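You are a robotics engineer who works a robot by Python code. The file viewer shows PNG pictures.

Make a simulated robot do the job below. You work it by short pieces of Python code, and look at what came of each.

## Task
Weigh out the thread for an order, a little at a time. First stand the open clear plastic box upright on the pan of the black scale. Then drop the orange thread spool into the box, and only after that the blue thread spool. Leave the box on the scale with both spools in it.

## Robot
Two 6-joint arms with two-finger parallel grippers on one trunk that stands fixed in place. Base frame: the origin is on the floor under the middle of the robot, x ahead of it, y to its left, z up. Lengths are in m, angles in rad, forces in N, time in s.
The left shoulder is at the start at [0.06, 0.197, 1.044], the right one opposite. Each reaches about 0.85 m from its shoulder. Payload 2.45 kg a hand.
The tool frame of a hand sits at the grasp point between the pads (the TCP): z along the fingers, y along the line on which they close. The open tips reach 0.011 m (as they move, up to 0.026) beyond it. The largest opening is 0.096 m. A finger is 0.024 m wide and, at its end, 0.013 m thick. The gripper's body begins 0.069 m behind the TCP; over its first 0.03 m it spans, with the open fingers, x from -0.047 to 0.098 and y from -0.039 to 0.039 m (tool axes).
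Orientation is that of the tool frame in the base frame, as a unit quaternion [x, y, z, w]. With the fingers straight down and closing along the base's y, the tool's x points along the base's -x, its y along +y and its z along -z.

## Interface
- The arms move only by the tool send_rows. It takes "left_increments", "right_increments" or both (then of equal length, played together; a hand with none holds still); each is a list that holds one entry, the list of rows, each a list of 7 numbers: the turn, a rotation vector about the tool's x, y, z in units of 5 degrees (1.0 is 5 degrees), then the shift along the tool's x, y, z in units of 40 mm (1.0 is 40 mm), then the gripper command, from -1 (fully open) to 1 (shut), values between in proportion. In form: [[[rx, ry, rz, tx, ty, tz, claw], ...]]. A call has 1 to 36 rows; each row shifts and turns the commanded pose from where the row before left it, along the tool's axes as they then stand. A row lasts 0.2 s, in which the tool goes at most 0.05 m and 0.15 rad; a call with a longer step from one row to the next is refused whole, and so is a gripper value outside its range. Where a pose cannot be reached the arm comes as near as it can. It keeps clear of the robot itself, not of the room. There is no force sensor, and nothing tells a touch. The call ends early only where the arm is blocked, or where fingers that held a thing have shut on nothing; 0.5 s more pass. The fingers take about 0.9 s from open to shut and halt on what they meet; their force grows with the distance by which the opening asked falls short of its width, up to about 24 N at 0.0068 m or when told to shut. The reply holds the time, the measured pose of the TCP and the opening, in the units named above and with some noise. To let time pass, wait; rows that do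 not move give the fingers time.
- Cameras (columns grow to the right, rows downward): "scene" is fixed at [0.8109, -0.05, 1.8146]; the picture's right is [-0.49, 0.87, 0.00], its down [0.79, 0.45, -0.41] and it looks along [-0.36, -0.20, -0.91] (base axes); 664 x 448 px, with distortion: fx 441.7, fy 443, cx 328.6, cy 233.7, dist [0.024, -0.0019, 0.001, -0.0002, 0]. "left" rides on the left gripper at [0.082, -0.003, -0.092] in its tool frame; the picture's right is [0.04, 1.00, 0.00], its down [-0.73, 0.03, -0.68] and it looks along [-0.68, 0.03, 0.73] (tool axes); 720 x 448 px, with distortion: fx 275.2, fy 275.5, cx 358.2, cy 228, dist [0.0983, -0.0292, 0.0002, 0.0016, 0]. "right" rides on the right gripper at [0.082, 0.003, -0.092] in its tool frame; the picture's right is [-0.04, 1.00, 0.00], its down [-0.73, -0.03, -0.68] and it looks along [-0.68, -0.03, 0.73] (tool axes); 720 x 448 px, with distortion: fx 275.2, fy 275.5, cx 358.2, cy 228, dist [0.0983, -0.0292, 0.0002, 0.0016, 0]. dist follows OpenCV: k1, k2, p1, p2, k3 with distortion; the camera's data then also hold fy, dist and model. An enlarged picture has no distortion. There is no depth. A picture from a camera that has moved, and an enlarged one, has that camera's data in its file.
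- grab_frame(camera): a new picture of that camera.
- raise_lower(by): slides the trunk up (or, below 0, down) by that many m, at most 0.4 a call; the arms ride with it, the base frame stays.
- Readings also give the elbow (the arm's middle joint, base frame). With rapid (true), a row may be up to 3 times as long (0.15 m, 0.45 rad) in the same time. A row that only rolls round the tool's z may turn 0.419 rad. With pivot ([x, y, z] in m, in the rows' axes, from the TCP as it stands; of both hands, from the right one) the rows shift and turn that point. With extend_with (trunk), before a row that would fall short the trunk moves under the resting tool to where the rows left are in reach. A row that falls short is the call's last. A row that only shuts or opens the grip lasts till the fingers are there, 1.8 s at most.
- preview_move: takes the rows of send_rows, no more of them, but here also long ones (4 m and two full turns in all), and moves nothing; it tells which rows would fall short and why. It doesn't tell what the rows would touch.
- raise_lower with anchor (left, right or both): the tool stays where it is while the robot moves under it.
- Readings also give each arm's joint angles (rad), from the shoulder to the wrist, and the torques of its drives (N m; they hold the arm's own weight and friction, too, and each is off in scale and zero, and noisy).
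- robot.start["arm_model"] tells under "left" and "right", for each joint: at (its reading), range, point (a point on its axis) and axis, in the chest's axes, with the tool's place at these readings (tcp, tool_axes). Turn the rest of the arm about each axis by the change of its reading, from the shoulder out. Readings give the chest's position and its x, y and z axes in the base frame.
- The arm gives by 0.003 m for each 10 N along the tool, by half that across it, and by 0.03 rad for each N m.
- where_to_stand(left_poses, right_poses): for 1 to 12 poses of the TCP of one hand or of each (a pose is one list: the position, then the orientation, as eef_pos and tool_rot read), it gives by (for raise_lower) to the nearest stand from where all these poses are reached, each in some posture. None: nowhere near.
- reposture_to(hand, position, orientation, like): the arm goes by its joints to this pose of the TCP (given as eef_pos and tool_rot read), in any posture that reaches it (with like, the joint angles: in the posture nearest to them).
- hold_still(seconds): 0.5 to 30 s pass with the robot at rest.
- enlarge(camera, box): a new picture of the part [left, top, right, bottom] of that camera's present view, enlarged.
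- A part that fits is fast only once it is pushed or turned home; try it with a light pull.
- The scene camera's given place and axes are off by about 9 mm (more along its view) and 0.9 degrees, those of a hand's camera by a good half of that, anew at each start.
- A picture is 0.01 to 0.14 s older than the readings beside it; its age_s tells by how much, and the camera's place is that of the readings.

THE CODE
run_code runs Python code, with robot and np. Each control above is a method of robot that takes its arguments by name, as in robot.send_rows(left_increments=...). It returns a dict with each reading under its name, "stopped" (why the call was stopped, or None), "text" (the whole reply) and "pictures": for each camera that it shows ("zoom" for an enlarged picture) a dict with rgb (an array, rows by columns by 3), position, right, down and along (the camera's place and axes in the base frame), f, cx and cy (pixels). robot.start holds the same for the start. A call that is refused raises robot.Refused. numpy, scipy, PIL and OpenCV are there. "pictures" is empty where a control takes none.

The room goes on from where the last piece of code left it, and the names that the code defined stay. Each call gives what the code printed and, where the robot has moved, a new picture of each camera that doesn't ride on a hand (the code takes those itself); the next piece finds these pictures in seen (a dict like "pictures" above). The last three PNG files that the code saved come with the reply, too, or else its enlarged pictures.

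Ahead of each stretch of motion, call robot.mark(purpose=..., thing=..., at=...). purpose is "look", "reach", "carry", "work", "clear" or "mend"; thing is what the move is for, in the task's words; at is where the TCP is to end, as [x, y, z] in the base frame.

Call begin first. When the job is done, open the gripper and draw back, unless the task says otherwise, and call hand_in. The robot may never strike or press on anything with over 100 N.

Request:
begin()

```text
The code runs in /workdir/runs/start0.
time_s: 0.0
left_eef_pos: [0.3691, -0.0288, 1.268]
left_tool_rot: [0.001, 1.0, -0.001, 0.0]
left_grip_width: 0.096
left_joint angles: [-0.867, 0.534, 0.0, 0.902, -0.241, 1.963, 0.803]
left_joint torques: [-3.43, -10.44, -0.22, -5.09, 0.14, 0.01, -0.07]
left_elbow: [0.1906, 0.1459, 1.3498]
right_eef_pos: [0.2921, -0.3284, 1.2594]
right_tool_rot: [0.0, 1.0, 0.0, 0.0]
right_grip_width: 0.096
right_joint angles: [-0.12, -0.188, 0.0, 1.449, -0.368, 1.902, 0.003]
right_joint torques: [-0.99, -2.79, 0.16, -5.83, 0.01, 0.0, 0.04]
right_elbow: [0.0306, -0.3152, 1.3574]
trunk travel left (down, up): [-0.519, 0.071]
chest position: [0.0009, 0.0001, 1.0428]
chest axes: [[1.0, -0.0002, -0.0003], [0.0002, 1.0, 0.0], [0.0003, 0.0, 1.0]]
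at 0 s; pictures: scene
```

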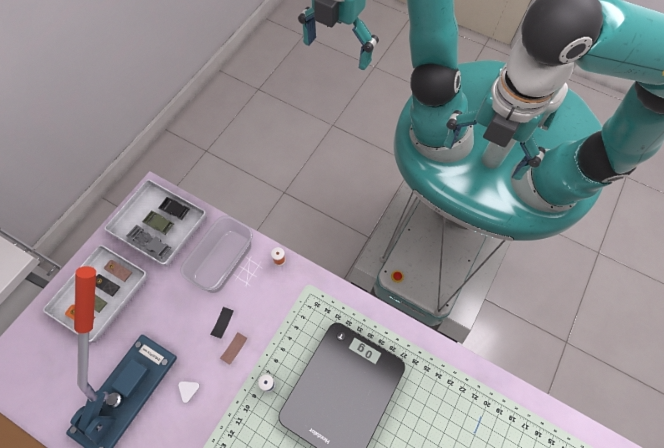

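```python
print(robot.start.keys())
print(robot.start['text'])
for k,v in robot.start['pictures']['scene'].items():
    if k!='rgb': print(k,v)
print(robot.start['arm_model'])
from PIL import Image
z1=robot.enlarge(camera='scene',box=[170,200,310,305])
z2=robot.enlarge(camera='scene',box=[230,300,430,448])
print(z1['text'])
for k,v in z1['pictures']['zoom'].items():
    if k!='rgb': print(k,v)
    else: print(v.shape)
```

```text
dict_keys(['stopped', 'text', 'time_s', 'left_eef_pos', 'left_tool_rot', 'left_grip_width', 'left_joint angles', 'left_joint torques', 'left_elbow', 'right_eef_pos', 'right_tool_rot', 'right_grip_width', 'right_joint angles', 'right_joint torques', 'right_elbow', 'trunk travel left (down, up)', 'chest position', 'chest axes', 'pictures', 'arm_model'])
time_s: 0.0
left_eef_pos: [0.3691, -0.0288, 1.268]
left_tool_rot: [0.001, 1.0, -0.001, 0.0]
left_grip_width: 0.096
left_joint angles: [-0.867, 0.534, 0.0, 0.902, -0.241, 1.963, 0.803]
left_joint torques: [-3.43, -10.44, -0.22, -5.09, 0.14, 0.01, -0.07]
left_elbow: [0.1906, 0.1459, 1.3498]
right_eef_pos: [0.2921, -0.3284, 1.2594]
right_tool_rot: [0.0, 1.0, 0.0, 0.0]
right_grip_width: 0.096
right_joint angles: [-0.12, -0.188, 0.0, 1.449, -0.368, 1.902, 0.003]
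right_joint torques: [-0.99, -2.79, 0.16, -5.83, 0.01, 0.0, 0.04]
right_elbow: [0.0306, -0.3152, 1.3574]
trunk travel left (down, up): [-0.519, 0.071]
chest position: [0.0009, 0.0001, 1.0428]
chest axes: [[1.0, -0.0002, -0.0003], [0.0002, 1.0, 0.0], [0.0003, 0.0, 1.0]]
position [ 0.8109 -0.05    1.8146]
right [-0.4915  0.8709  0.    ]
down [ 0.7938  0.4479 -0.4115]
along [-0.3583 -0.2022 -0.9114]
f 441.7
cx 328.6
cy 233.7
fy 443.0
dist [ 0.024  -0.0019  0.001  -0.0002  0.    ]
model radial
age_s 0.046
{'left': {'at': [-0.86778, 0.53407, 0.0, 0.90286, -0.24068, 1.96315, 0.80268], 'range': [[-2.25147, 2.25147], [-1.46608, 2.05949], [0.0, 0.0], [0.03491, 2.56563], [-2.86234, 2.86234], [-2.00713, 2.00713], [-3.00197, 3.00197]], 'point': [[0.0597, 0.143, -0.147], [0.0596, 0.1972, 0.0015], [0.0927, 0.1902, 0.0961], [0.1895, 0.1458, 0.3079], [0.2449, 0.1007, 0.3748], [0.3691, -0.0282, 0.4495], [0.3692, -0.0284, 0.3795]], 'axis': [[-0.0003, 0.3429, 0.9394], [0.763, 0.6073, -0.2215], [0.0, 0.0, 0.0], [0.763, 0.6073, -0.2215], [-0.6406, 0.6644, -0.385], [0.7203, 0.6937, -0.0015], [-0.0009, 0.0031, 1.0]], 'slides': [False, False, False, False, False, False, False], 'tcp': [0.3693, -0.0289, 0.2279], 'tool_axes': [[-1.0, 0.0016, -0.0009], [0.0016, 1.0, -0.0031], [0.0009, -0.0031, -1.0]]}, 'right': {'at': [-0.12078, -0.18797, 0.0, 1.44827, -0.36792, 1.90311, 0.00384], 'range': [[-2.25147, 2.25147], [-1.46608, 2.05949], [0.0, 0.0], [0.03491, 2.56563], [-2.86234, 2.86234], [-2.00713, 2.00713], [-3.00197, 3.00197]], 'point': [[0.0597, -0.1429, -0.147], [0.0596, -0.1972, 0.0015], [0.041, -0.2331, 0.0934], [0.032, -0.3153, 0.3156], [0.1075, -0.3279, 0.3767], [0.2908, -0.3273, 0.44], [0.2909, -0.3273, 0.37]], 'axis': [[0.0003, 0.3429, -0.9394], [-0.1206, 0.9325, 0.3403], [0.0, 0.0, 0.0], [-0.1206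, 0.9325, 0.3403], [0.9452, 0.0031, 0.3266], [-0.0034, 1.0, 0.0003], [0.0003, 0.0003, -1.0]], 'slides': [False, False, False, False, False, False, False], 'tcp': [0.2909, -0.3272, 0.2184], 'tool_axes': [[-1.0, 0.0005, -0.0003], [0.0005, 1.0, 0.0003], [0.0003, 0.0003, -1.0]]}}
4.27 times; it has an f, cx and cy of its own
position [ 0.8109 -0.05    1.8146]
right [-0.4915  0.8709  0.    ]
down [ 0.7938  0.4479 -0.4115]
along [-0.3583 -0.2022 -0.9114]
f 1886.3
cx 709.0
cy 143.4
age_s 0.046
(447, 664, 3)
at 0 s; pictures: 002_zoom.png, 003_zoom.png
```

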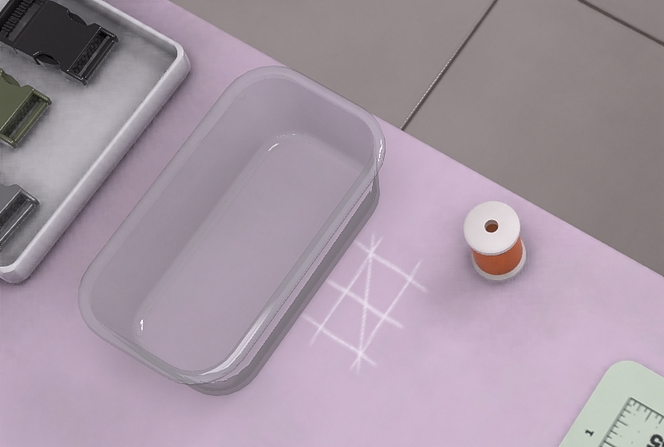

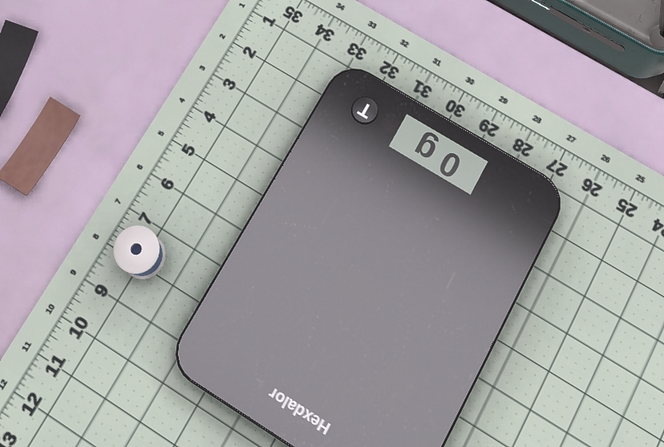

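```python
l=robot.grab_frame(camera='left'); r=robot.grab_frame(camera='right')
L0=l['pictures']['left']; R0=r['pictures']['right']; S0=robot.start['pictures']['scene']
Image.fromarray(L0['rgb']).resize((1440,896),Image.LANCZOS).save('l.png')
Image.fromarray(R0['rgb']).resize((1440,896),Image.LANCZOS).save('r.png')
Image.fromarray(S0['rgb']).resize((1328,896),Image.LANCZOS).save('s.png')
for P in (L0,R0):
  print({k:v for k,v in P.items() if k!='rgb'})
```

```text
{'position': array([ 0.2888, -0.0319,  1.3598]), 'right': array([-0.0371,  0.9993, -0.0022]), 'down': array([0.7329, 0.0287, 0.6798]), 'along': array([ 0.6794,  0.0237, -0.7335]), 'f': 275.2, 'cx': 358.2, 'cy': 228.0, 'fy': 275.5, 'dist': array([ 0.0983, -0.0292,  0.0002,  0.0016,  0.    ]), 'model': 'radial', 'age_s': 0.052}
{'position': array([ 0.2113, -0.3248,  1.3503]), 'right': array([0.0406, 0.9992, 0.    ]), 'down': array([ 0.7336, -0.0299,  0.6789]), 'along': array([ 0.6784, -0.0276, -0.7342]), 'f': 275.2, 'cx': 358.2, 'cy': 228.0, 'fy': 275.5, 'dist': array([ 0.0983, -0.0292,  0.0002,  0.0016,  0.    ]), 'model': 'radial', 'age_s': 0.026}
at 0 s; pictures: l.png, r.png, s.png
```

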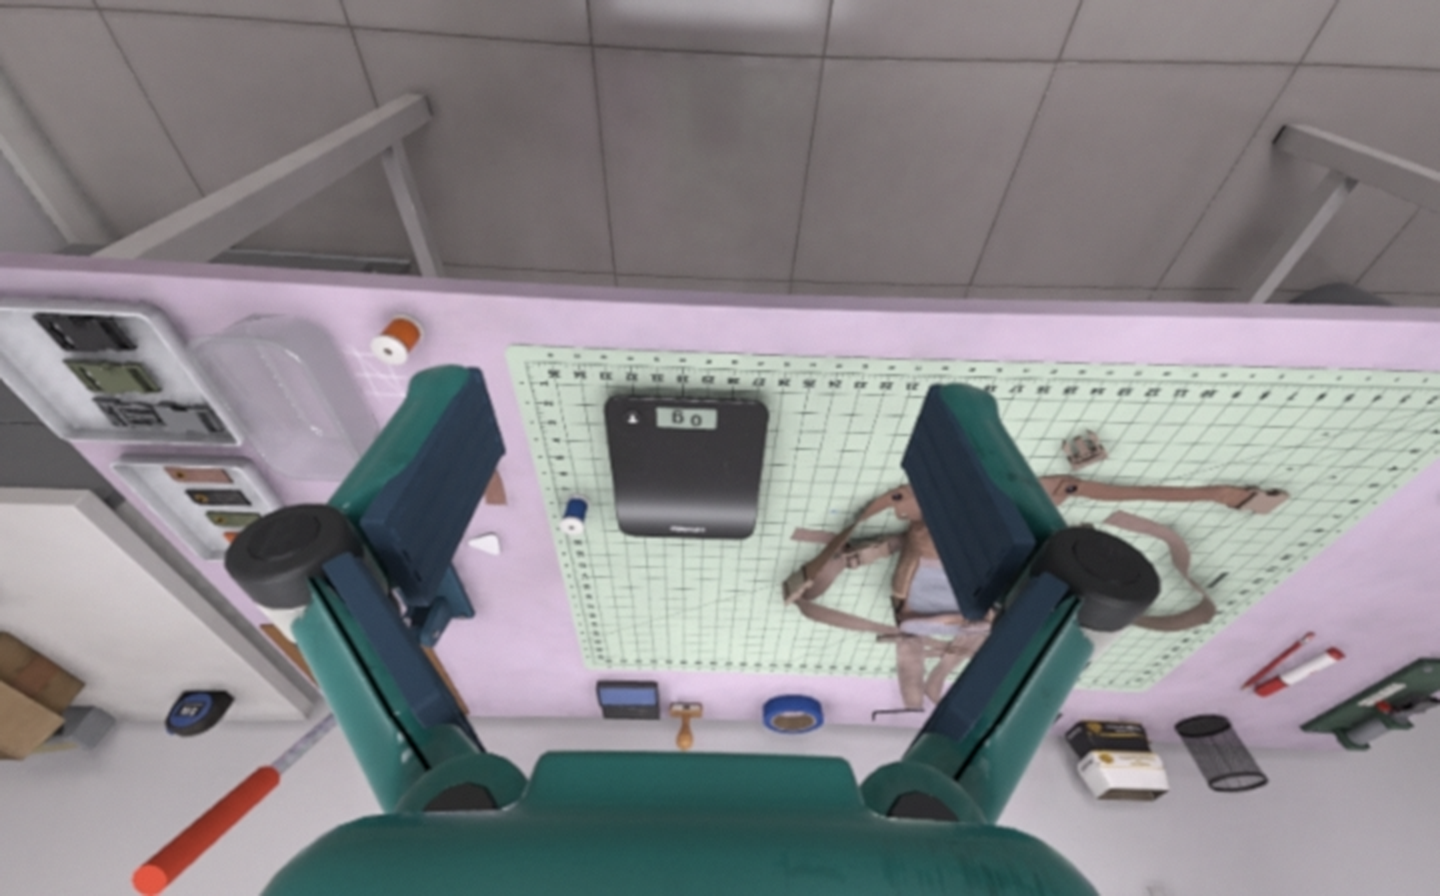

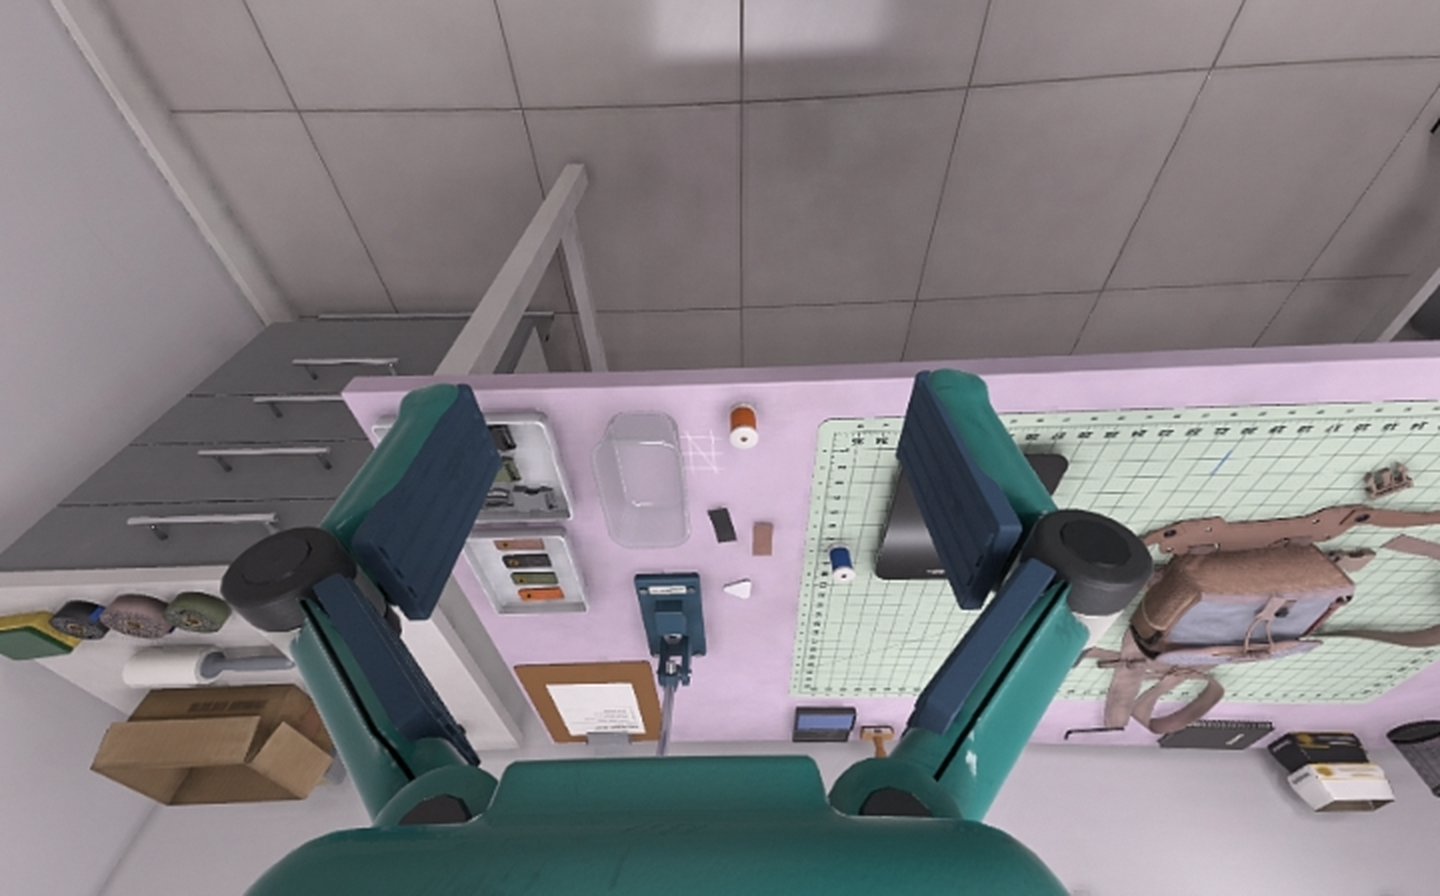

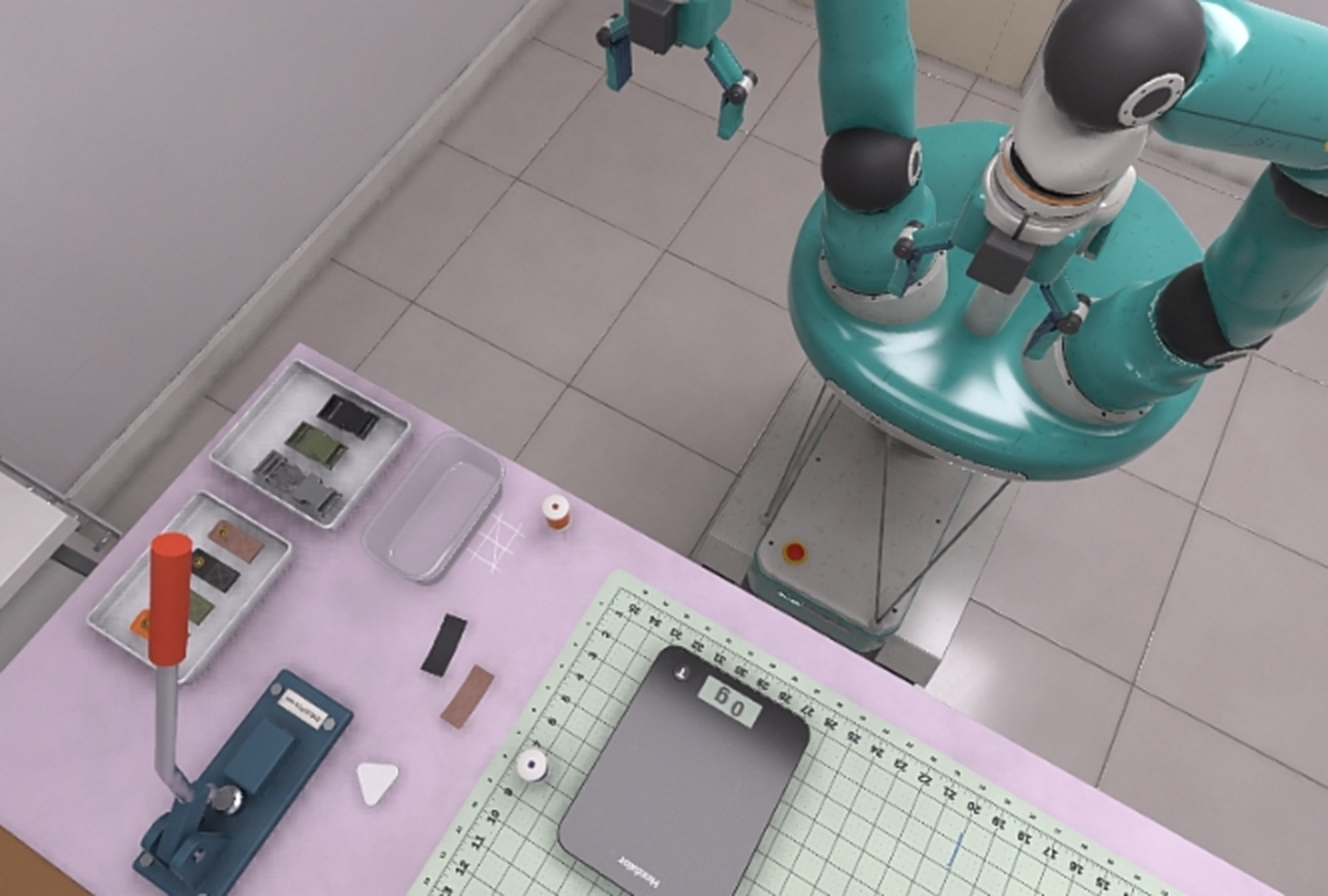

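```python
import cv2
from scipy.spatial.transform import Rotation as Rot, Slerp
def ray(P,u,v):
    f=P['f']; fy=P.get('fy',f)
    if P.get('dist') is not None:
        K=np.array([[f,0,P['cx']],[0,fy,P['cy']],[0,0,1.]])
        x,y=cv2.undistortPoints(np.array([[[u,v]]],float),K,np.array(P['dist'],float))[0,0]
    else: x=(u-P['cx'])/f; y=(v-P['cy'])/fy
    d=x*np.array(P['right'])+y*np.array(P['down'])+np.array(P['along'])
    return np.array(P['position'],float),d/np.linalg.norm(d)
def proj(P,X):
    X=np.atleast_2d(X)-np.array(P['position'])
    c=np.stack([X@np.array(P[k]) for k in('right','down','along')],1)
    f=P['f']; fy=P.get('fy',f)
    K=np.array([[f,0,P['cx']],[0,fy,P['cy']],[0,0,1.]])
    d=np.array(P['dist'],float) if P.get('dist') is not None else np.zeros(5)
    return cv2.projectPoints(c,np.zeros(3),np.zeros(3),K,d)[0][:,0]
def onz(P,u,v,z):
    o,d=ray(P,u,v); return o+d*(z-o[2])/d[2]
def tri(obs):
    A=np.zeros((3,3));b=np.zeros(3);rs=[ray(*o) for o in obs]
    for o,d in rs:
        M=np.eye(3)-np.outer(d,d);A+=M;b+=M@o
    X=np.linalg.solve(A,b)
    return X,[np.linalg.norm(np.cross(X-o,d)) for o,d in rs]
np.set_printoptions(precision=4,suppress=True)
def Z(cam,box,name=None,sc=1.5):
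    P=robot.enlarge(camera=cam,box=box)['pictures']['zoom']
    if name:
        Image.fromarray(P['rgb']).save(name)
    return P
SZ1=z1['pictures']['zoom'];SZ2=z2['pictures']['zoom']
RZ1=Z('right',[280,190,440,290],'a.png')
LZ1=Z('left',[80,140,240,240],'b.png')
LZ2=Z('left',[240,165,416,275],'c.png')
pts={'orange top':[(S0,555/2,508/2),(L0,389/2,350/2),(R0,744/2,436/2)],
'blue top':[(S0,531/2,765/2),(L0,571/2,526/2),(R0,843/2,575/2)],
'tri':[(S0,377/2,780/2),(L0,487/2,544/2),(R0,739/2,589/2)],
'matcorner':[(S0,617/2,567/2),(L0,506/2,344/2),(R0,818/2,419/2)],
}
for k,o in pts.items():
    print(k,*tri(o),tri(o[1:])[0])
```

```text
orange top [ 0.5641 -0.3112  0.94  ] [np.float64(0.004635362854454614), np.float64(0.005394891548439898), np.float64(0.0010589911783171493)] [ 0.5714 -0.3116  0.931 ]
blue top [ 0.7932 -0.1905  0.9432] [np.float64(0.00605964568992896), np.float64(0.0069915914925126965), np.float64(0.0013332039794304738)] [ 0.8073 -0.1878  0.9325]
tri [ 0.8776 -0.3186  0.9051] [np.float64(0.007044696100914892), np.float64(0.00856134479236753), np.float64(0.0016780369102851066)] [ 0.8996 -0.3198  0.8894]
matcorner [ 0.5783 -0.2297  0.8989] [np.float64(0.00459603852597052), np.float64(0.007280670168013495), np.float64(0.003984178068109884)] [ 0.5913 -0.2298  0.8824]
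at 0 s; pictures: a.png, b.png, c.png
```

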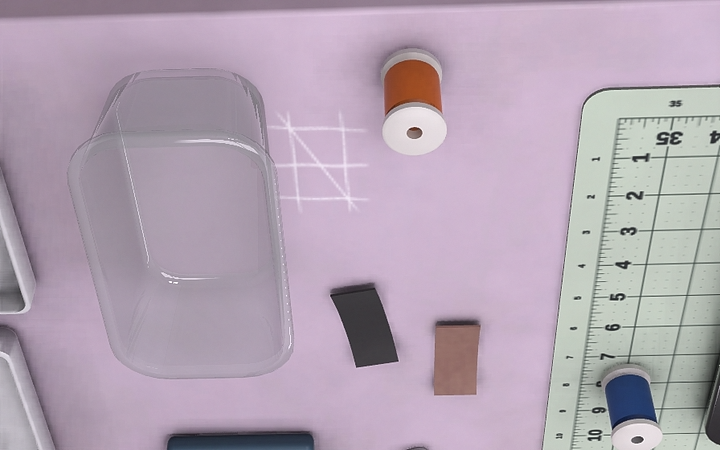

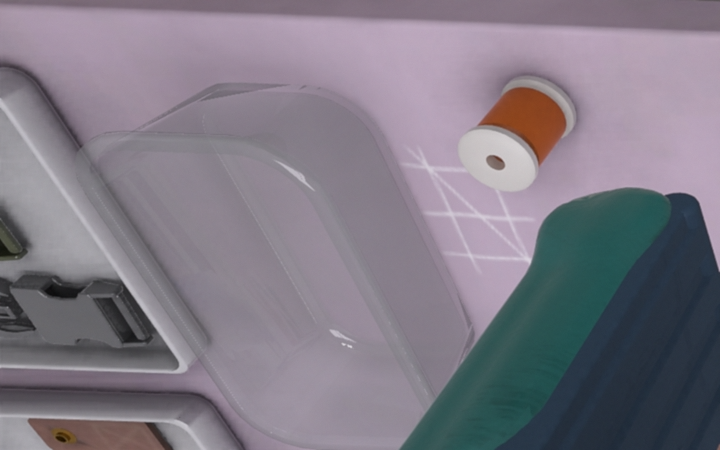

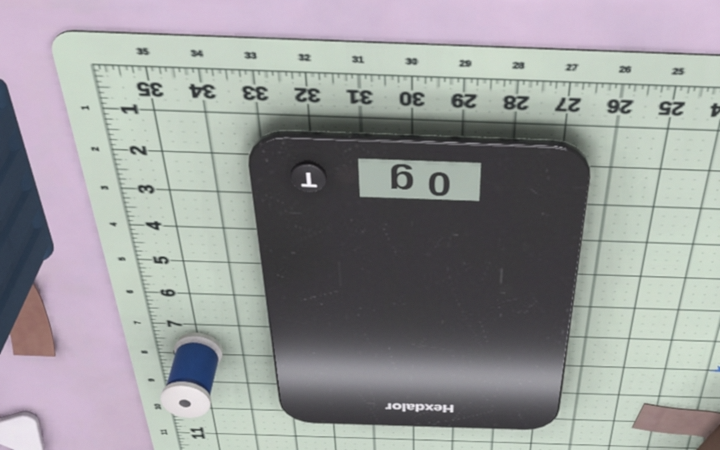

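```python
def rect(P,z,x0,x1,y0,y1,res=0.0005):
    xs=np.arange(x0,x1,res); ys=np.arange(y0,y1,res)
    X,Y=np.meshgrid(xs,ys,indexing='ij')
    W=np.stack([X.ravel(),Y.ravel(),np.full(X.size,z)],1)
    uv=fproj(P,W).reshape(X.shape+(2,)).astype(np.float32)
    return cv2.remap(P['rgb'],uv[...,0],uv[...,1],cv2.INTER_CUBIC)
def fproj(P,X):
    X=np.atleast_2d(X)-np.array(P['position'])
    c=np.stack([X@np.array(P[k]) for k in('right','down','along')],1)
    x=c[:,0]/c[:,2];y=c[:,1]/c[:,2]
    if P.get('dist') is not None:
        k1,k2,p1,p2,k3=P['dist'];r2=x*x+y*y;k=1+k1*r2+k2*r2**2+k3*r2**3
        x,y=x*k+2*p1*x*y+p2*(r2+2*x*x),y*k+p1*(r2+2*y*y)+2*p2*x*y
    return np.stack([x*P['f']+P['cx'],y*P.get('fy',P['f'])+P['cy']],1)
proj=fproj
SZ3=Z('scene',[200,240,500,448]); RZ3=Z('right',[330,190,650,390]); LZ3=Z('left',[180,150,500,350])
for n,P in(('a',SZ3),('b',RZ3),('c',LZ3)):
    Image.fromarray(rect(P,0.9,0.5,1.0,-0.45,0.2)).save(n+'.png')
```

```text
at 0 s; pictures: a.png, b.png, c.png
```

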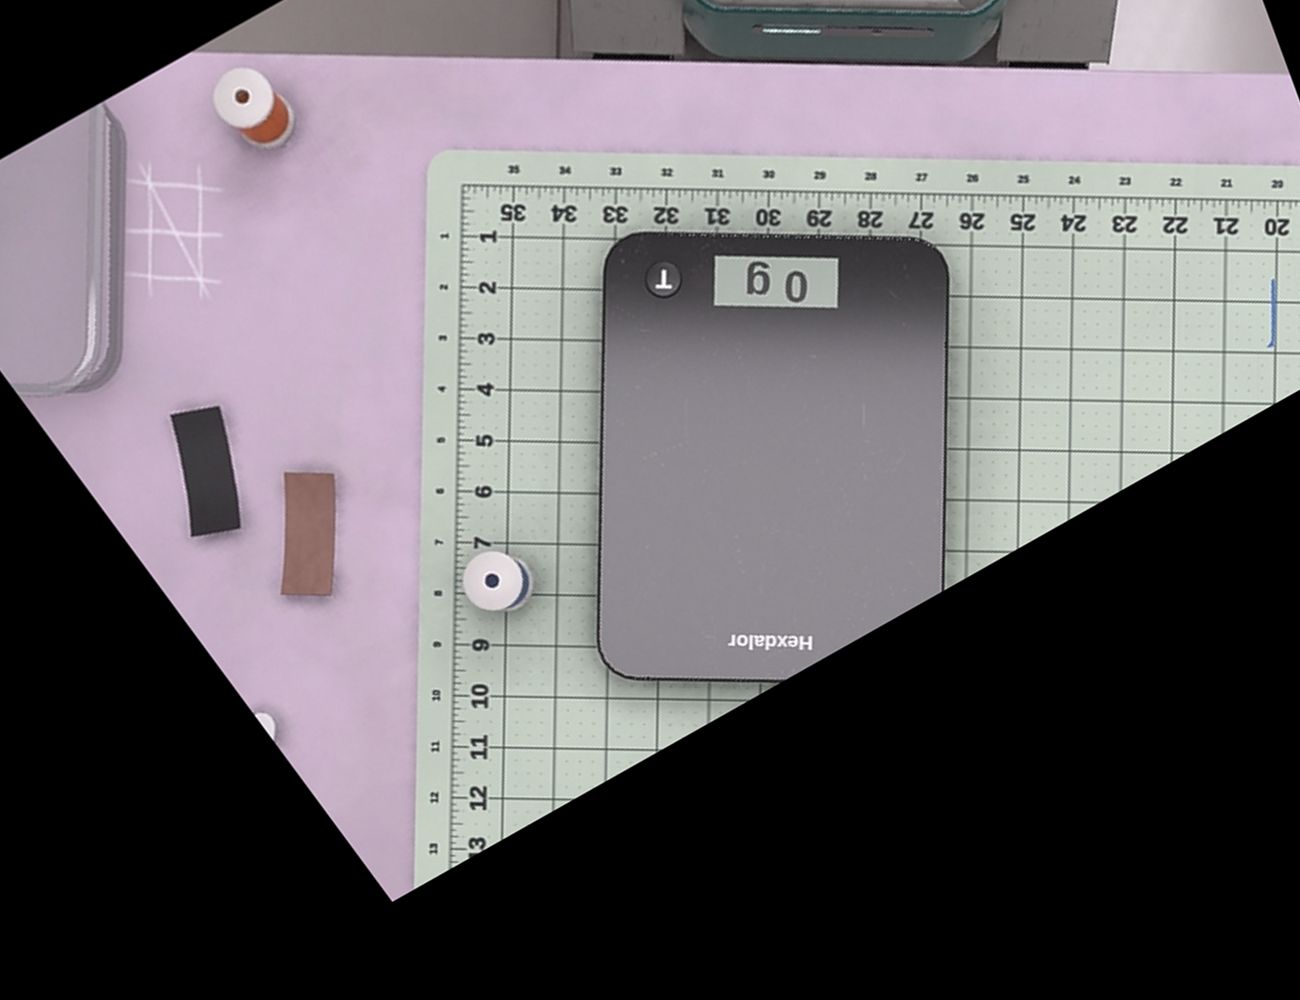

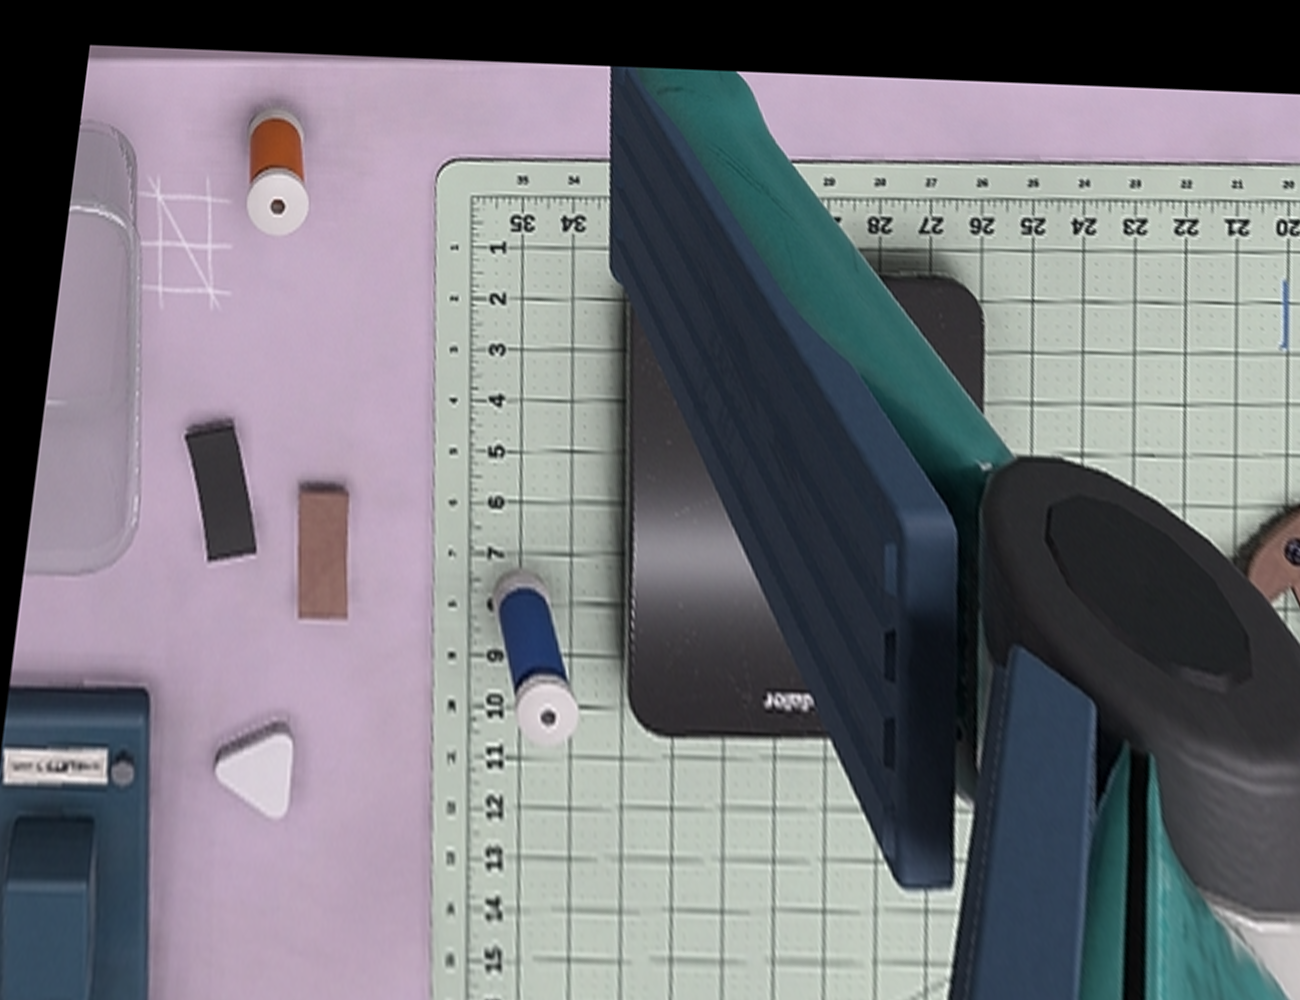

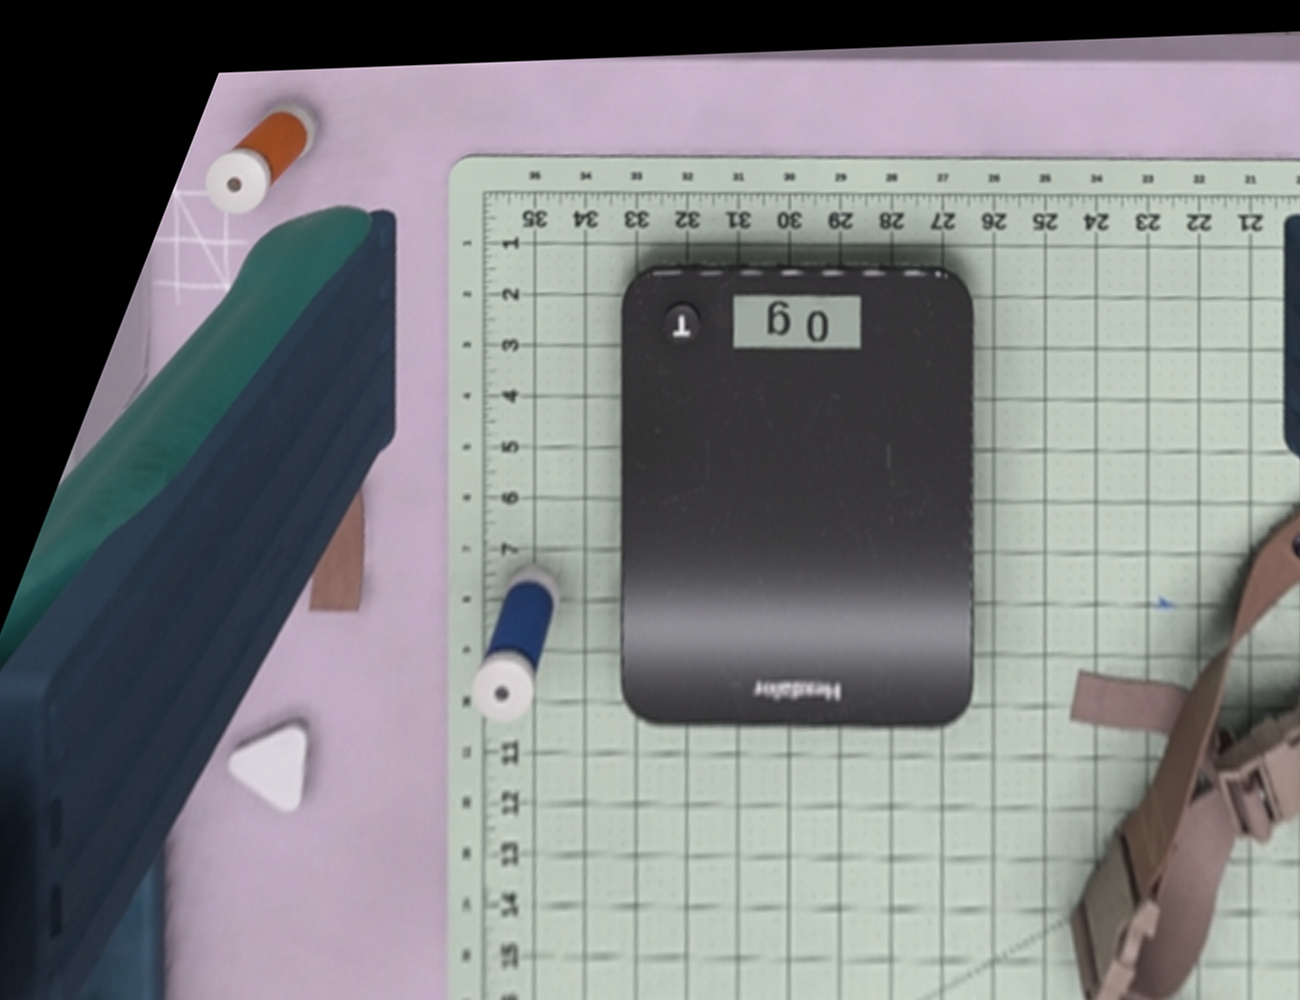

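```python
from scipy.optimize import least_squares
from scipy import ndimage as ndi
picks={'S':(SZ3,[((0,36),(462,185)),((2,20),(1276,301)),((12,35),(503,799)),((2,34),(563,288)),((5,24),(1070,450))]),
'R':(RZ3,[((0,36),(472,196)),((2,20),(1287,302)),((12,35),(520,807)),((2,34),(573,298)),((5,23),(1135,454))]),
'L':(LZ3,[((0,36),(484,192)),((2,21),(1251,297)),((12,35),(534,803)),((2,34),(585,294)),((5,24),(1097,450)))] if False else None}
```

```text
Traceback (most recent call last):
  File "code5", line 5
    'L':(LZ3,[((0,36),(484,192)),((2,21),(1251,297)),((12,35),(534,803)),((2,34),(585,294)),((5,24),(1097,450)))] if False else None}
                                                                                                               ^
SyntaxError: closing parenthesis ')' does not match opening parenthesis '['
at 0 s; pictures: none, as the robot has not moved
```

```python
from scipy.optimize import least_squares
from scipy import ndimage as ndi
picks={'S':(SZ3,[((0,36),(462,185)),((2,20),(1276,301)),((12,35),(503,799)),((2,34),(563,288)),((5,24),(1070,450))]),
'R':(RZ3,[((0,36),(472,196)),((2,20),(1287,302)),((12,35),(520,807)),((2,34),(573,298)),((5,23),(1135,454))]),
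'L':(LZ3,[((0,36),(484,192)),((2,21),(1251,297)),((12,35),(534,803)),((2,34),(585,294)),((5,24),(1097,450))])}
def cross(g,u,v,h=14):
    u0,v0=int(round(u)),int(round(v))
    if u0<h or v0<h or u0+h>=g.shape[1] or v0+h>=g.shape[0]: return None
    p=g[v0-h:v0+h+1,u0-h:u0+h+1].astype(float)
    for c in (p[:6,:6],p[-6:,:6],p[:6,-6:],p[-6:,-6:]):
        m=c.reshape(-1,3).mean(0)
        if m[1]<165 or m[1]<m[0]+3: return None
    p=p.mean(2); out=[]
    for ax in (0,1):
        pr=ndi.gaussian_filter1d(p.mean(ax),1.2); k=np.argmin(pr)
        if abs(k-h)>6 or np.median(pr)-pr[k]<15: return None
        out.append(k-h+0.5*(pr[k-1]-pr[k+1])/(pr[k-1]-2*pr[k]+pr[k+1]))
    return u0+out[0],v0+out[1]
gobs={}
for k,(P,pk) in picks.items():
    g=rect(P,0.9,0.5,1.0,-0.45,0.2)
    A=np.linalg.lstsq(np.array([[i,j,1] for (i,j),_ in pk],float),np.array([p for _,p in pk],float),rcond=None)[0]
    o=[]
    for i in range(2,12):
        for j in range(20,35):
            c=cross(g,*(np.array([i,j,1])@A))
            if c: o.append((i,j,*proj(P,[0.5+c[1]*.0005,-0.45+c[0]*.0005,0.9])[0]))
    gobs[k]=np.array(o); print(k,len(o))
def rp(P,u,v): return proj(P,[0.5+v*.0005,-0.45+u*.0005,0.9])[0]
free={'orange':[('S',SZ1,(492,226.5)),('R',RZ1,(414.5,132.5)),('L',LZ1,(495,162))],
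'blue':[('S',SZ2,(136,249)),('R',RZ1,(637.5,439.5)),('L',LZ2,(185,403.5))],
'disp1':[('S',SZ3,rp(SZ3,714.5,256)),('L',LZ3,rp(LZ3,733,295.5))],
'disp2':[('S',SZ3,rp(SZ3,838,308)),('L',LZ3,rp(LZ3,860.5,348))],
'T':[('S',SZ3,rp(SZ3,664,287)),('L',LZ3,rp(LZ3,682,334))],
'chalk':[('S',SZ3,rp(SZ3,151,276)),('R',RZ3,rp(RZ3,161,288)),('L',LZ3,rp(LZ3,178,285))],
}
def corr(P,c):
    Q=dict(P); M=np.stack([P['right'],P['down'],P['along']],1)
    Q['position']=np.array(P['position'])+M@c[3:]
    M2=M@Rot.from_rotvec(c[:3]).as_matrix()
    Q['right'],Q['down'],Q['along']=M2.T
    return Q
def gridX(m,ij):
    a=m[3]; u=ij[:,0]*.0254; v=(36-ij[:,1])*.0254
    return np.stack([m[0]+u*np.cos(a)-v*np.sin(a),m[1]+u*np.sin(a)+v*np.cos(a),np.full(len(u),m[2])],1)
def res(p):
    C={'S':p[0:6],'R':p[6:12],'L':p[12:18]}; m=p[18:22]; r=[]
    for k in C:
        r.append(((proj(corr(picks[k][0],C[k]),gridX(m,gobs[k]))-gobs[k][:,2:])/0.5).ravel())
        s=1 if k=='S' else 0.6
        r.append(C[k][:3]/(0.009*s)); r.append(C[k][3:]/(0.005*s))
    for n,(k,o) in enumerate(free.items()):
        X=p[22+3*n:25+3*n]
        for c,P,uv in o: r.append((proj(corr(P,C[c]),X)[0]-uv)/0.7)
    return np.concatenate(r)
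p0=np.concatenate([np.zeros(18),[0.596,-0.212,0.902,0]]+[tri([(P,*uv) for c,P,uv in o])[0] for o in free.values()])
s=least_squares(res,p0); p=s.x
CC={'S':p[0:6],'R':p[6:12],'L':p[12:18]}; MAT=p[18:22]
print(CC,MAT,np.sqrt(np.mean(s.fun**2)))
sd=np.sqrt(np.diag(np.linalg.inv(s.jac.T@s.jac))); print(sd[18:22])
for n,k in enumerate(free): print(k,p[22+3*n:25+3*n])
SB=Z('scene',[165,208,290,298]); RB=Z('right',[265,198,385,280])
for n,P in(('a',SB),('b',RB)):
    im=Image.fromarray(P['rgb']); im.resize((im.width*2,im.height*2),Image.LANCZOS).save(n+'.png')
```

```text
S 31
R 29
L 54
{'S': array([ 0.0005,  0.0032, -0.0151, -0.0015,  0.0036, -0.0008]), 'R': array([-0.0017,  0.0006, -0.0007,  0.0014, -0.0013, -0.0014]), 'L': array([-0.0007, -0.0071, -0.0016, -0.0016,  0.0003,  0.0002])} [ 0.5948 -0.2134  0.9032 -0.0047] 0.2743922081753785
[0.0021 0.0023 0.002  0.0033]
orange [ 0.5643 -0.3105  0.9442]
blue [ 0.7928 -0.1886  0.9465]
disp1 [ 0.6323 -0.0867  0.9214]
disp2 [ 0.6569 -0.026   0.9218]
T [ 0.6483 -0.1108  0.9242]
chalk [ 0.6424 -0.3674  0.9018]
at 0 s; pictures: a.png, b.png
```

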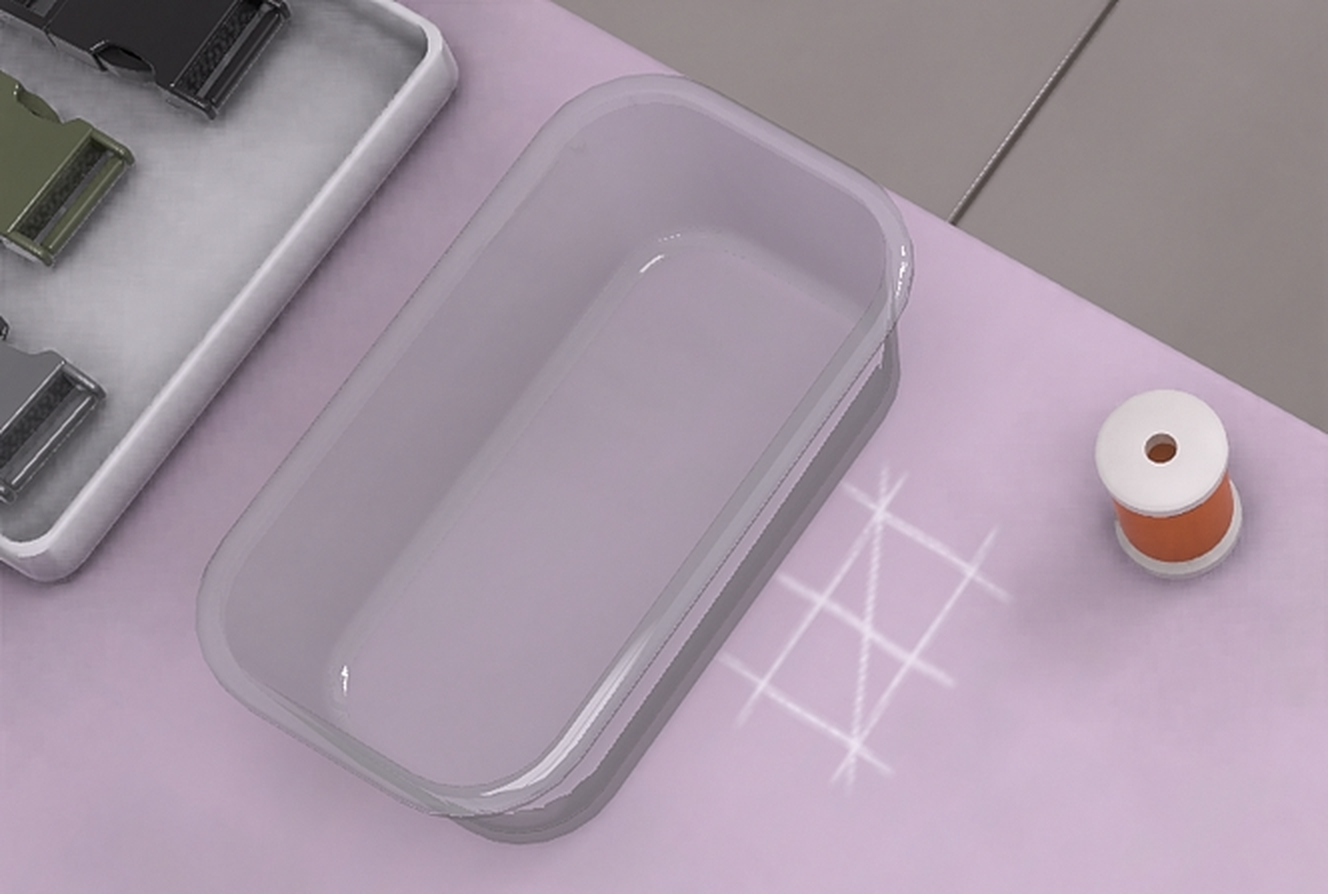

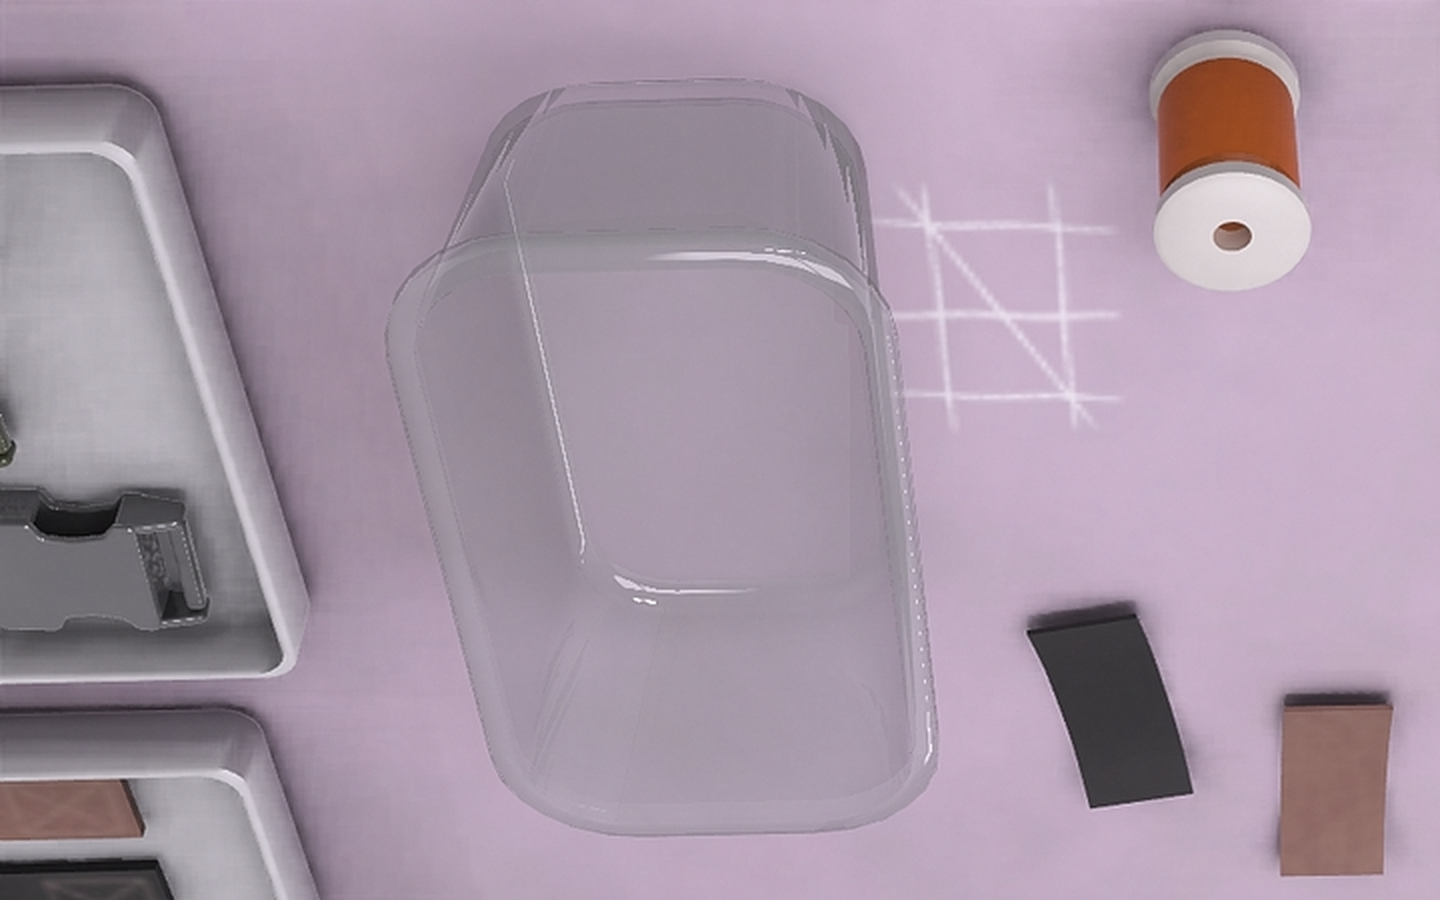

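```python
SBc=corr(SB,CC['S']);RBc=corr(RB,CC['R']);LBc=corr(LZ1,CC['L'])
rimS=[(640,74),(690,79),(790,132),(885,186),(913,255),(898,315),(760,508),(600,742),(520,808),(450,817),(340,762),(228,697),(196,615),(215,550),(370,350),(540,130),(590,88)]
rimR=[(386,340),(410,278),(480,238),(640,229),(790,230),(870,278),(898,335),(920,550),(938,760),(905,812),(820,832),(620,836),(530,815),(490,770),(440,575)]
def sdf(X,q):
    cx,cy,a,L,W,r=q; d=X[:,:2]-[cx,cy]
    u=np.abs(d@[np.cos(a),np.sin(a)])-(L/2-r); v=np.abs(d@[-np.sin(a),np.cos(a)])-(W/2-r)
    return np.hypot(np.maximum(u,0),np.maximum(v,0))+np.minimum(np.maximum(u,v),0)-r
h2=lambda p:((p[0]+.5)/2-.5,(p[1]+.5)/2-.5)
def f(q):
    X=np.array([onz(SBc,*h2(p),q[6]) for p in rimS]+[onz(RBc,*h2(p),q[6]) for p in rimR]); return sdf(X,q[:6])
s=least_squares(f,[0.62,-0.42,0,0.16,0.085,0.02,0.96]); RIM=s.x; print(RIM,np.abs(s.fun).max())
footS=[(897,390),(800,535),(620,790),(570,832),(515,843),(470,830)];footR=[(560,86),(640,80),(760,78),(820,100),(520,106)]
X=np.array([onz(SBc,*h2(p),.904) for p in footS]+[onz(RBc,*h2(p),.904) for p in footR]); print(X, sdf(X,RIM[:6]))
inS=[(785,150),(390,360),(745,490),(345,745)];inR=[(640,268),(885,550),(465,560),(700,803)]
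X=np.array([onz(SBc,*h2(p),RIM[6]) for p in inS]+[onz(RBc,*h2(p),RIM[6]) for p in inR]); print(sdf(X,RIM[:6]))
print('spool dia',np.linalg.norm(onz(RBc,*h2((1154,232)),.9442)-onz(RBc,*h2((1311,232)),.9442)), np.linalg.norm(onz(RBc,*h2((1159,150)),.922)-onz(RBc,*h2((1298,150)),.922)))
print('tray edge',tri([(SBc,*h2((35,555))),(RBc,*h2((292,668)))]),tri([(SBc,*h2((443,40))),(RBc,*h2((125,150)))]))
print('lever top',tri([(corr(S0,CC['S']),171/2,545/2),(corr(L0,CC['L']),149/2,879/2)]))
print('lever grip end',tri([(corr(S0,CC['S']),167/2,662/2),(corr(L0,CC['L']),272/2,775/2)]))
Lc=corr(LZ3,CC['L'])
for uv in[(623,480),(973,480),(800,272),(800,725)]: print('pan',onz(Lc,*rp(LZ3,*uv),.921))
AM=robot.start['arm_model']
CH=np.array(robot.start['chest position'])
def fk(q,side='right',ch=None):
    ch=CH if ch is None else ch
    m=AM[side]; R=np.eye(3); t=np.zeros(3); pts=[]
    for i in range(7):
        p=np.array(m['point'][i]); a=np.array(m['axis'][i]); pts.append(R@p+t+ch)
        if np.linalg.norm(a)>0:
            Ri=Rot.from_rotvec(a/np.linalg.norm(a)*(q[i]-m['at'][i])).as_matrix()
            t=t+R@(p-Ri@p); R=R@Ri
    return R@np.array(m['tcp'])+t+ch, R@np.array(m['tool_axes']).T, np.array(pts)
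def ik(p,R,q0,side='right',ch=None):
    idx=[0,1,3,4,5,6]; rg=np.array(AM[side]['range'])[idx]
    def f(x):
        q=np.zeros(7);q[idx]=x;P,M,_=fk(q,side,ch)
        return np.r_[P-p,0.2*Rot.from_matrix(M@R.T).as_rotvec()]
    s=least_squares(f,np.clip(np.array(q0)[idx],rg[:,0]+1e-4,rg[:,1]-1e-4),bounds=(rg[:,0],rg[:,1]))
    q=np.zeros(7);q[idx]=s.x;return q,np.linalg.norm(s.fun)
D=np.diag([-1.,1,-1])
def ori(tilt,yaw=0,roll=0):
    return Rot.from_euler('z',yaw,degrees=True).as_matrix()@Rot.from_euler('y',-tilt,degrees=True).as_matrix()@D@Rot.from_euler('z',roll,degrees=True).as_matrix()
q0=AM['right']['at']
for name,p,yaw in[('box',[.62,-.42,.945],0),('pan',[.75,-.055,.965],0),('orange',[.564,-.31,.93],0),('blue',[.793,-.189,.935],0),('drop',[.72,-.055,.975],0)]:
    for t in(0,15,20,25,30,35,40):
        q,e=ik(np.array(p),ori(t,yaw),q0)
        if e<1e-3: print(name,t,q,fk(q)[2][3])
```

```text
[ 0.6288 -0.4158 -0.0079  0.1645  0.0914  0.0262  0.9597] 0.0021270928411412406
[[ 0.5708 -0.3811  0.904 ]
 [ 0.6102 -0.38    0.904 ]
 [ 0.6777 -0.3798  0.904 ]
 [ 0.6907 -0.3836  0.904 ]
 [ 0.6986 -0.3922  0.904 ]
 [ 0.7011 -0.4022  0.904 ]
 [ 0.5574 -0.4347  0.904 ]
 [ 0.5566 -0.4196  0.904 ]
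 [ 0.557  -0.3971  0.904 ]
 [ 0.5627 -0.3865  0.904 ]
 [ 0.5619 -0.4429  0.904 ]] [-0.0112 -0.01   -0.0093 -0.0118 -0.0119 -0.0101 -0.011  -0.01   -0.0103
 -0.0123 -0.0127]
[-0.005  -0.0052 -0.0052 -0.0047 -0.0075 -0.0069 -0.005  -0.01  ]
spool dia 0.02784347363033966 0.025380348476978454
tray edge (array([ 0.7007, -0.5132,  0.9205]), [np.float64(2.418966534093039e-05), np.float64(2.418966534099306e-05)]) (array([ 0.556 , -0.5124,  0.9207]), [np.float64(5.757361482928635e-05), np.float64(5.757361482905259e-05)])
lever top (array([ 0.8044, -0.4176,  1.2594]), [np.float64(6.437263109008542e-06), np.float64(6.437263108958481e-06)])
lever grip end (array([ 0.8701, -0.4162,  1.1729]), [np.float64(0.00021731263245330665), np.float64(0.00021731263245308873)])
pan [ 0.7209 -0.1398  0.921 ]
pan [0.7205 0.0275 0.921 ]
pan [ 0.6213 -0.0547  0.921 ]
pan [ 0.8379 -0.0555  0.921 ]
box 0 [ 0.291   0.9874  0.      0.5802 -0.3363  1.4754 -0.2753] [ 0.3469 -0.3307  1.1604]
box 15 [ 0.3267  0.7155  0.      1.1375 -0.2897  0.9397 -0.2427] [ 0.2938 -0.3499  1.2328]
box 20 [ 0.3419  0.6599  0.      1.2596 -0.27    0.7871 -0.2552] [ 0.2802 -0.3537  1.2456]
box 25 [ 0.3588  0.6142  0.      1.3679 -0.2418  0.6385 -0.2809] [ 0.2683 -0.357   1.2555]
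box 30 [ 0.3772  0.5772  0.      1.4649 -0.1958  0.4929 -0.328 ] [ 0.258  -0.36    1.2629]
box 35 [ 0.397   0.5487  0.      1.5522 -0.109   0.3508 -0.4193] [ 0.2494 -0.363   1.2682]
box 40 [ 0.4182  0.5285  0.      1.6305  0.0971  0.2163 -0.633 ] [ 0.2427 -0.3661  1.2714]
pan 25 [-0.2857  1.3603  0.      0.2297 -0.4585  1.2294  0.292 ] [ 0.3818 -0.1205  1.1099]
pan 30 [-0.2888  1.1509  0.      0.7086 -0.5689  0.9149  0.4632] [ 0.3674 -0.147   1.1735]
pan 35 [-0.2909  1.0745  0.      0.906  -0.6957  0.7429  0.6032] [ 0.3587 -0.1571  1.1955]
pan 40 [-0.2918  1.025   0.      1.0523 -0.871   0.6072  0.7835] [ 0.3522 -0.1639  1.2092]
orange 0 [ 0.137   0.6806  0.      1.3637 -0.395   1.0816  0.0479] [ 0.2965 -0.3091  1.2567]
orange 15 [ 0.16    0.5308  0.      1.6665 -0.4759  0.6735  0.1284] [ 0.258  -0.3198  1.2878]
orange 20 [ 0.1713  0.493   0.      1.756  -0.5308  0.5376  0.1776] [ 0.2474 -0.3227  1.2946]
orange 25 [ 0.1846  0.4618  0.      1.8402 -0.6214  0.4024  0.2599] [ 0.2383 -0.3255  1.2997]
orange 30 [ 0.2     0.4376  0.      1.9191 -0.7989  0.2709  0.4266] [ 0.231  -0.3283  1.3033]
orange 35 [ 0.2175  0.4211  0.      1.9925 -1.257   0.159   0.8711] [ 0.2257 -0.3311  1.3053]
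orange 40 [ 0.237   0.4126  0.      2.06   -2.2928  0.1397  1.8903] [ 0.2225 -0.3341  1.3057]
blue 35 [-0.0532  1.1601  0.      0.6609 -0.473   0.7512  0.1966] [ 0.3812 -0.2157  1.1453]
blue 40 [-0.0477  1.0831  0.      0.8636 -0.5892  0.5555  0.3234] [ 0.3725 -0.2261  1.1675]
drop 20 [-0.3007  1.1886  0.      0.5417 -0.4554  1.1935  0.3619] [ 0.3698 -0.1384  1.1637]
drop 25 [-0.3055  1.0725  0.      0.8116 -0.5348  0.9803  0.4677] [ 0.3571 -0.1533  1.1975]
drop 30 [-0.3094  1.002   0.      0.9895 -0.6392  0.8171  0.5825] [ 0.3474 -0.1624  1.2172]
drop 35 [-0.3122  0.9522  0.      1.13   -0.7822  0.6804  0.7298] [ 0.3396 -0.169   1.2305]
drop 40 [-0.3137  0.9166  0.      1.2475 -0.9804  0.5698  0.9287] [ 0.3337 -0.1739  1.2397]
at 0 s; pictures: none, as the robot has not moved
```

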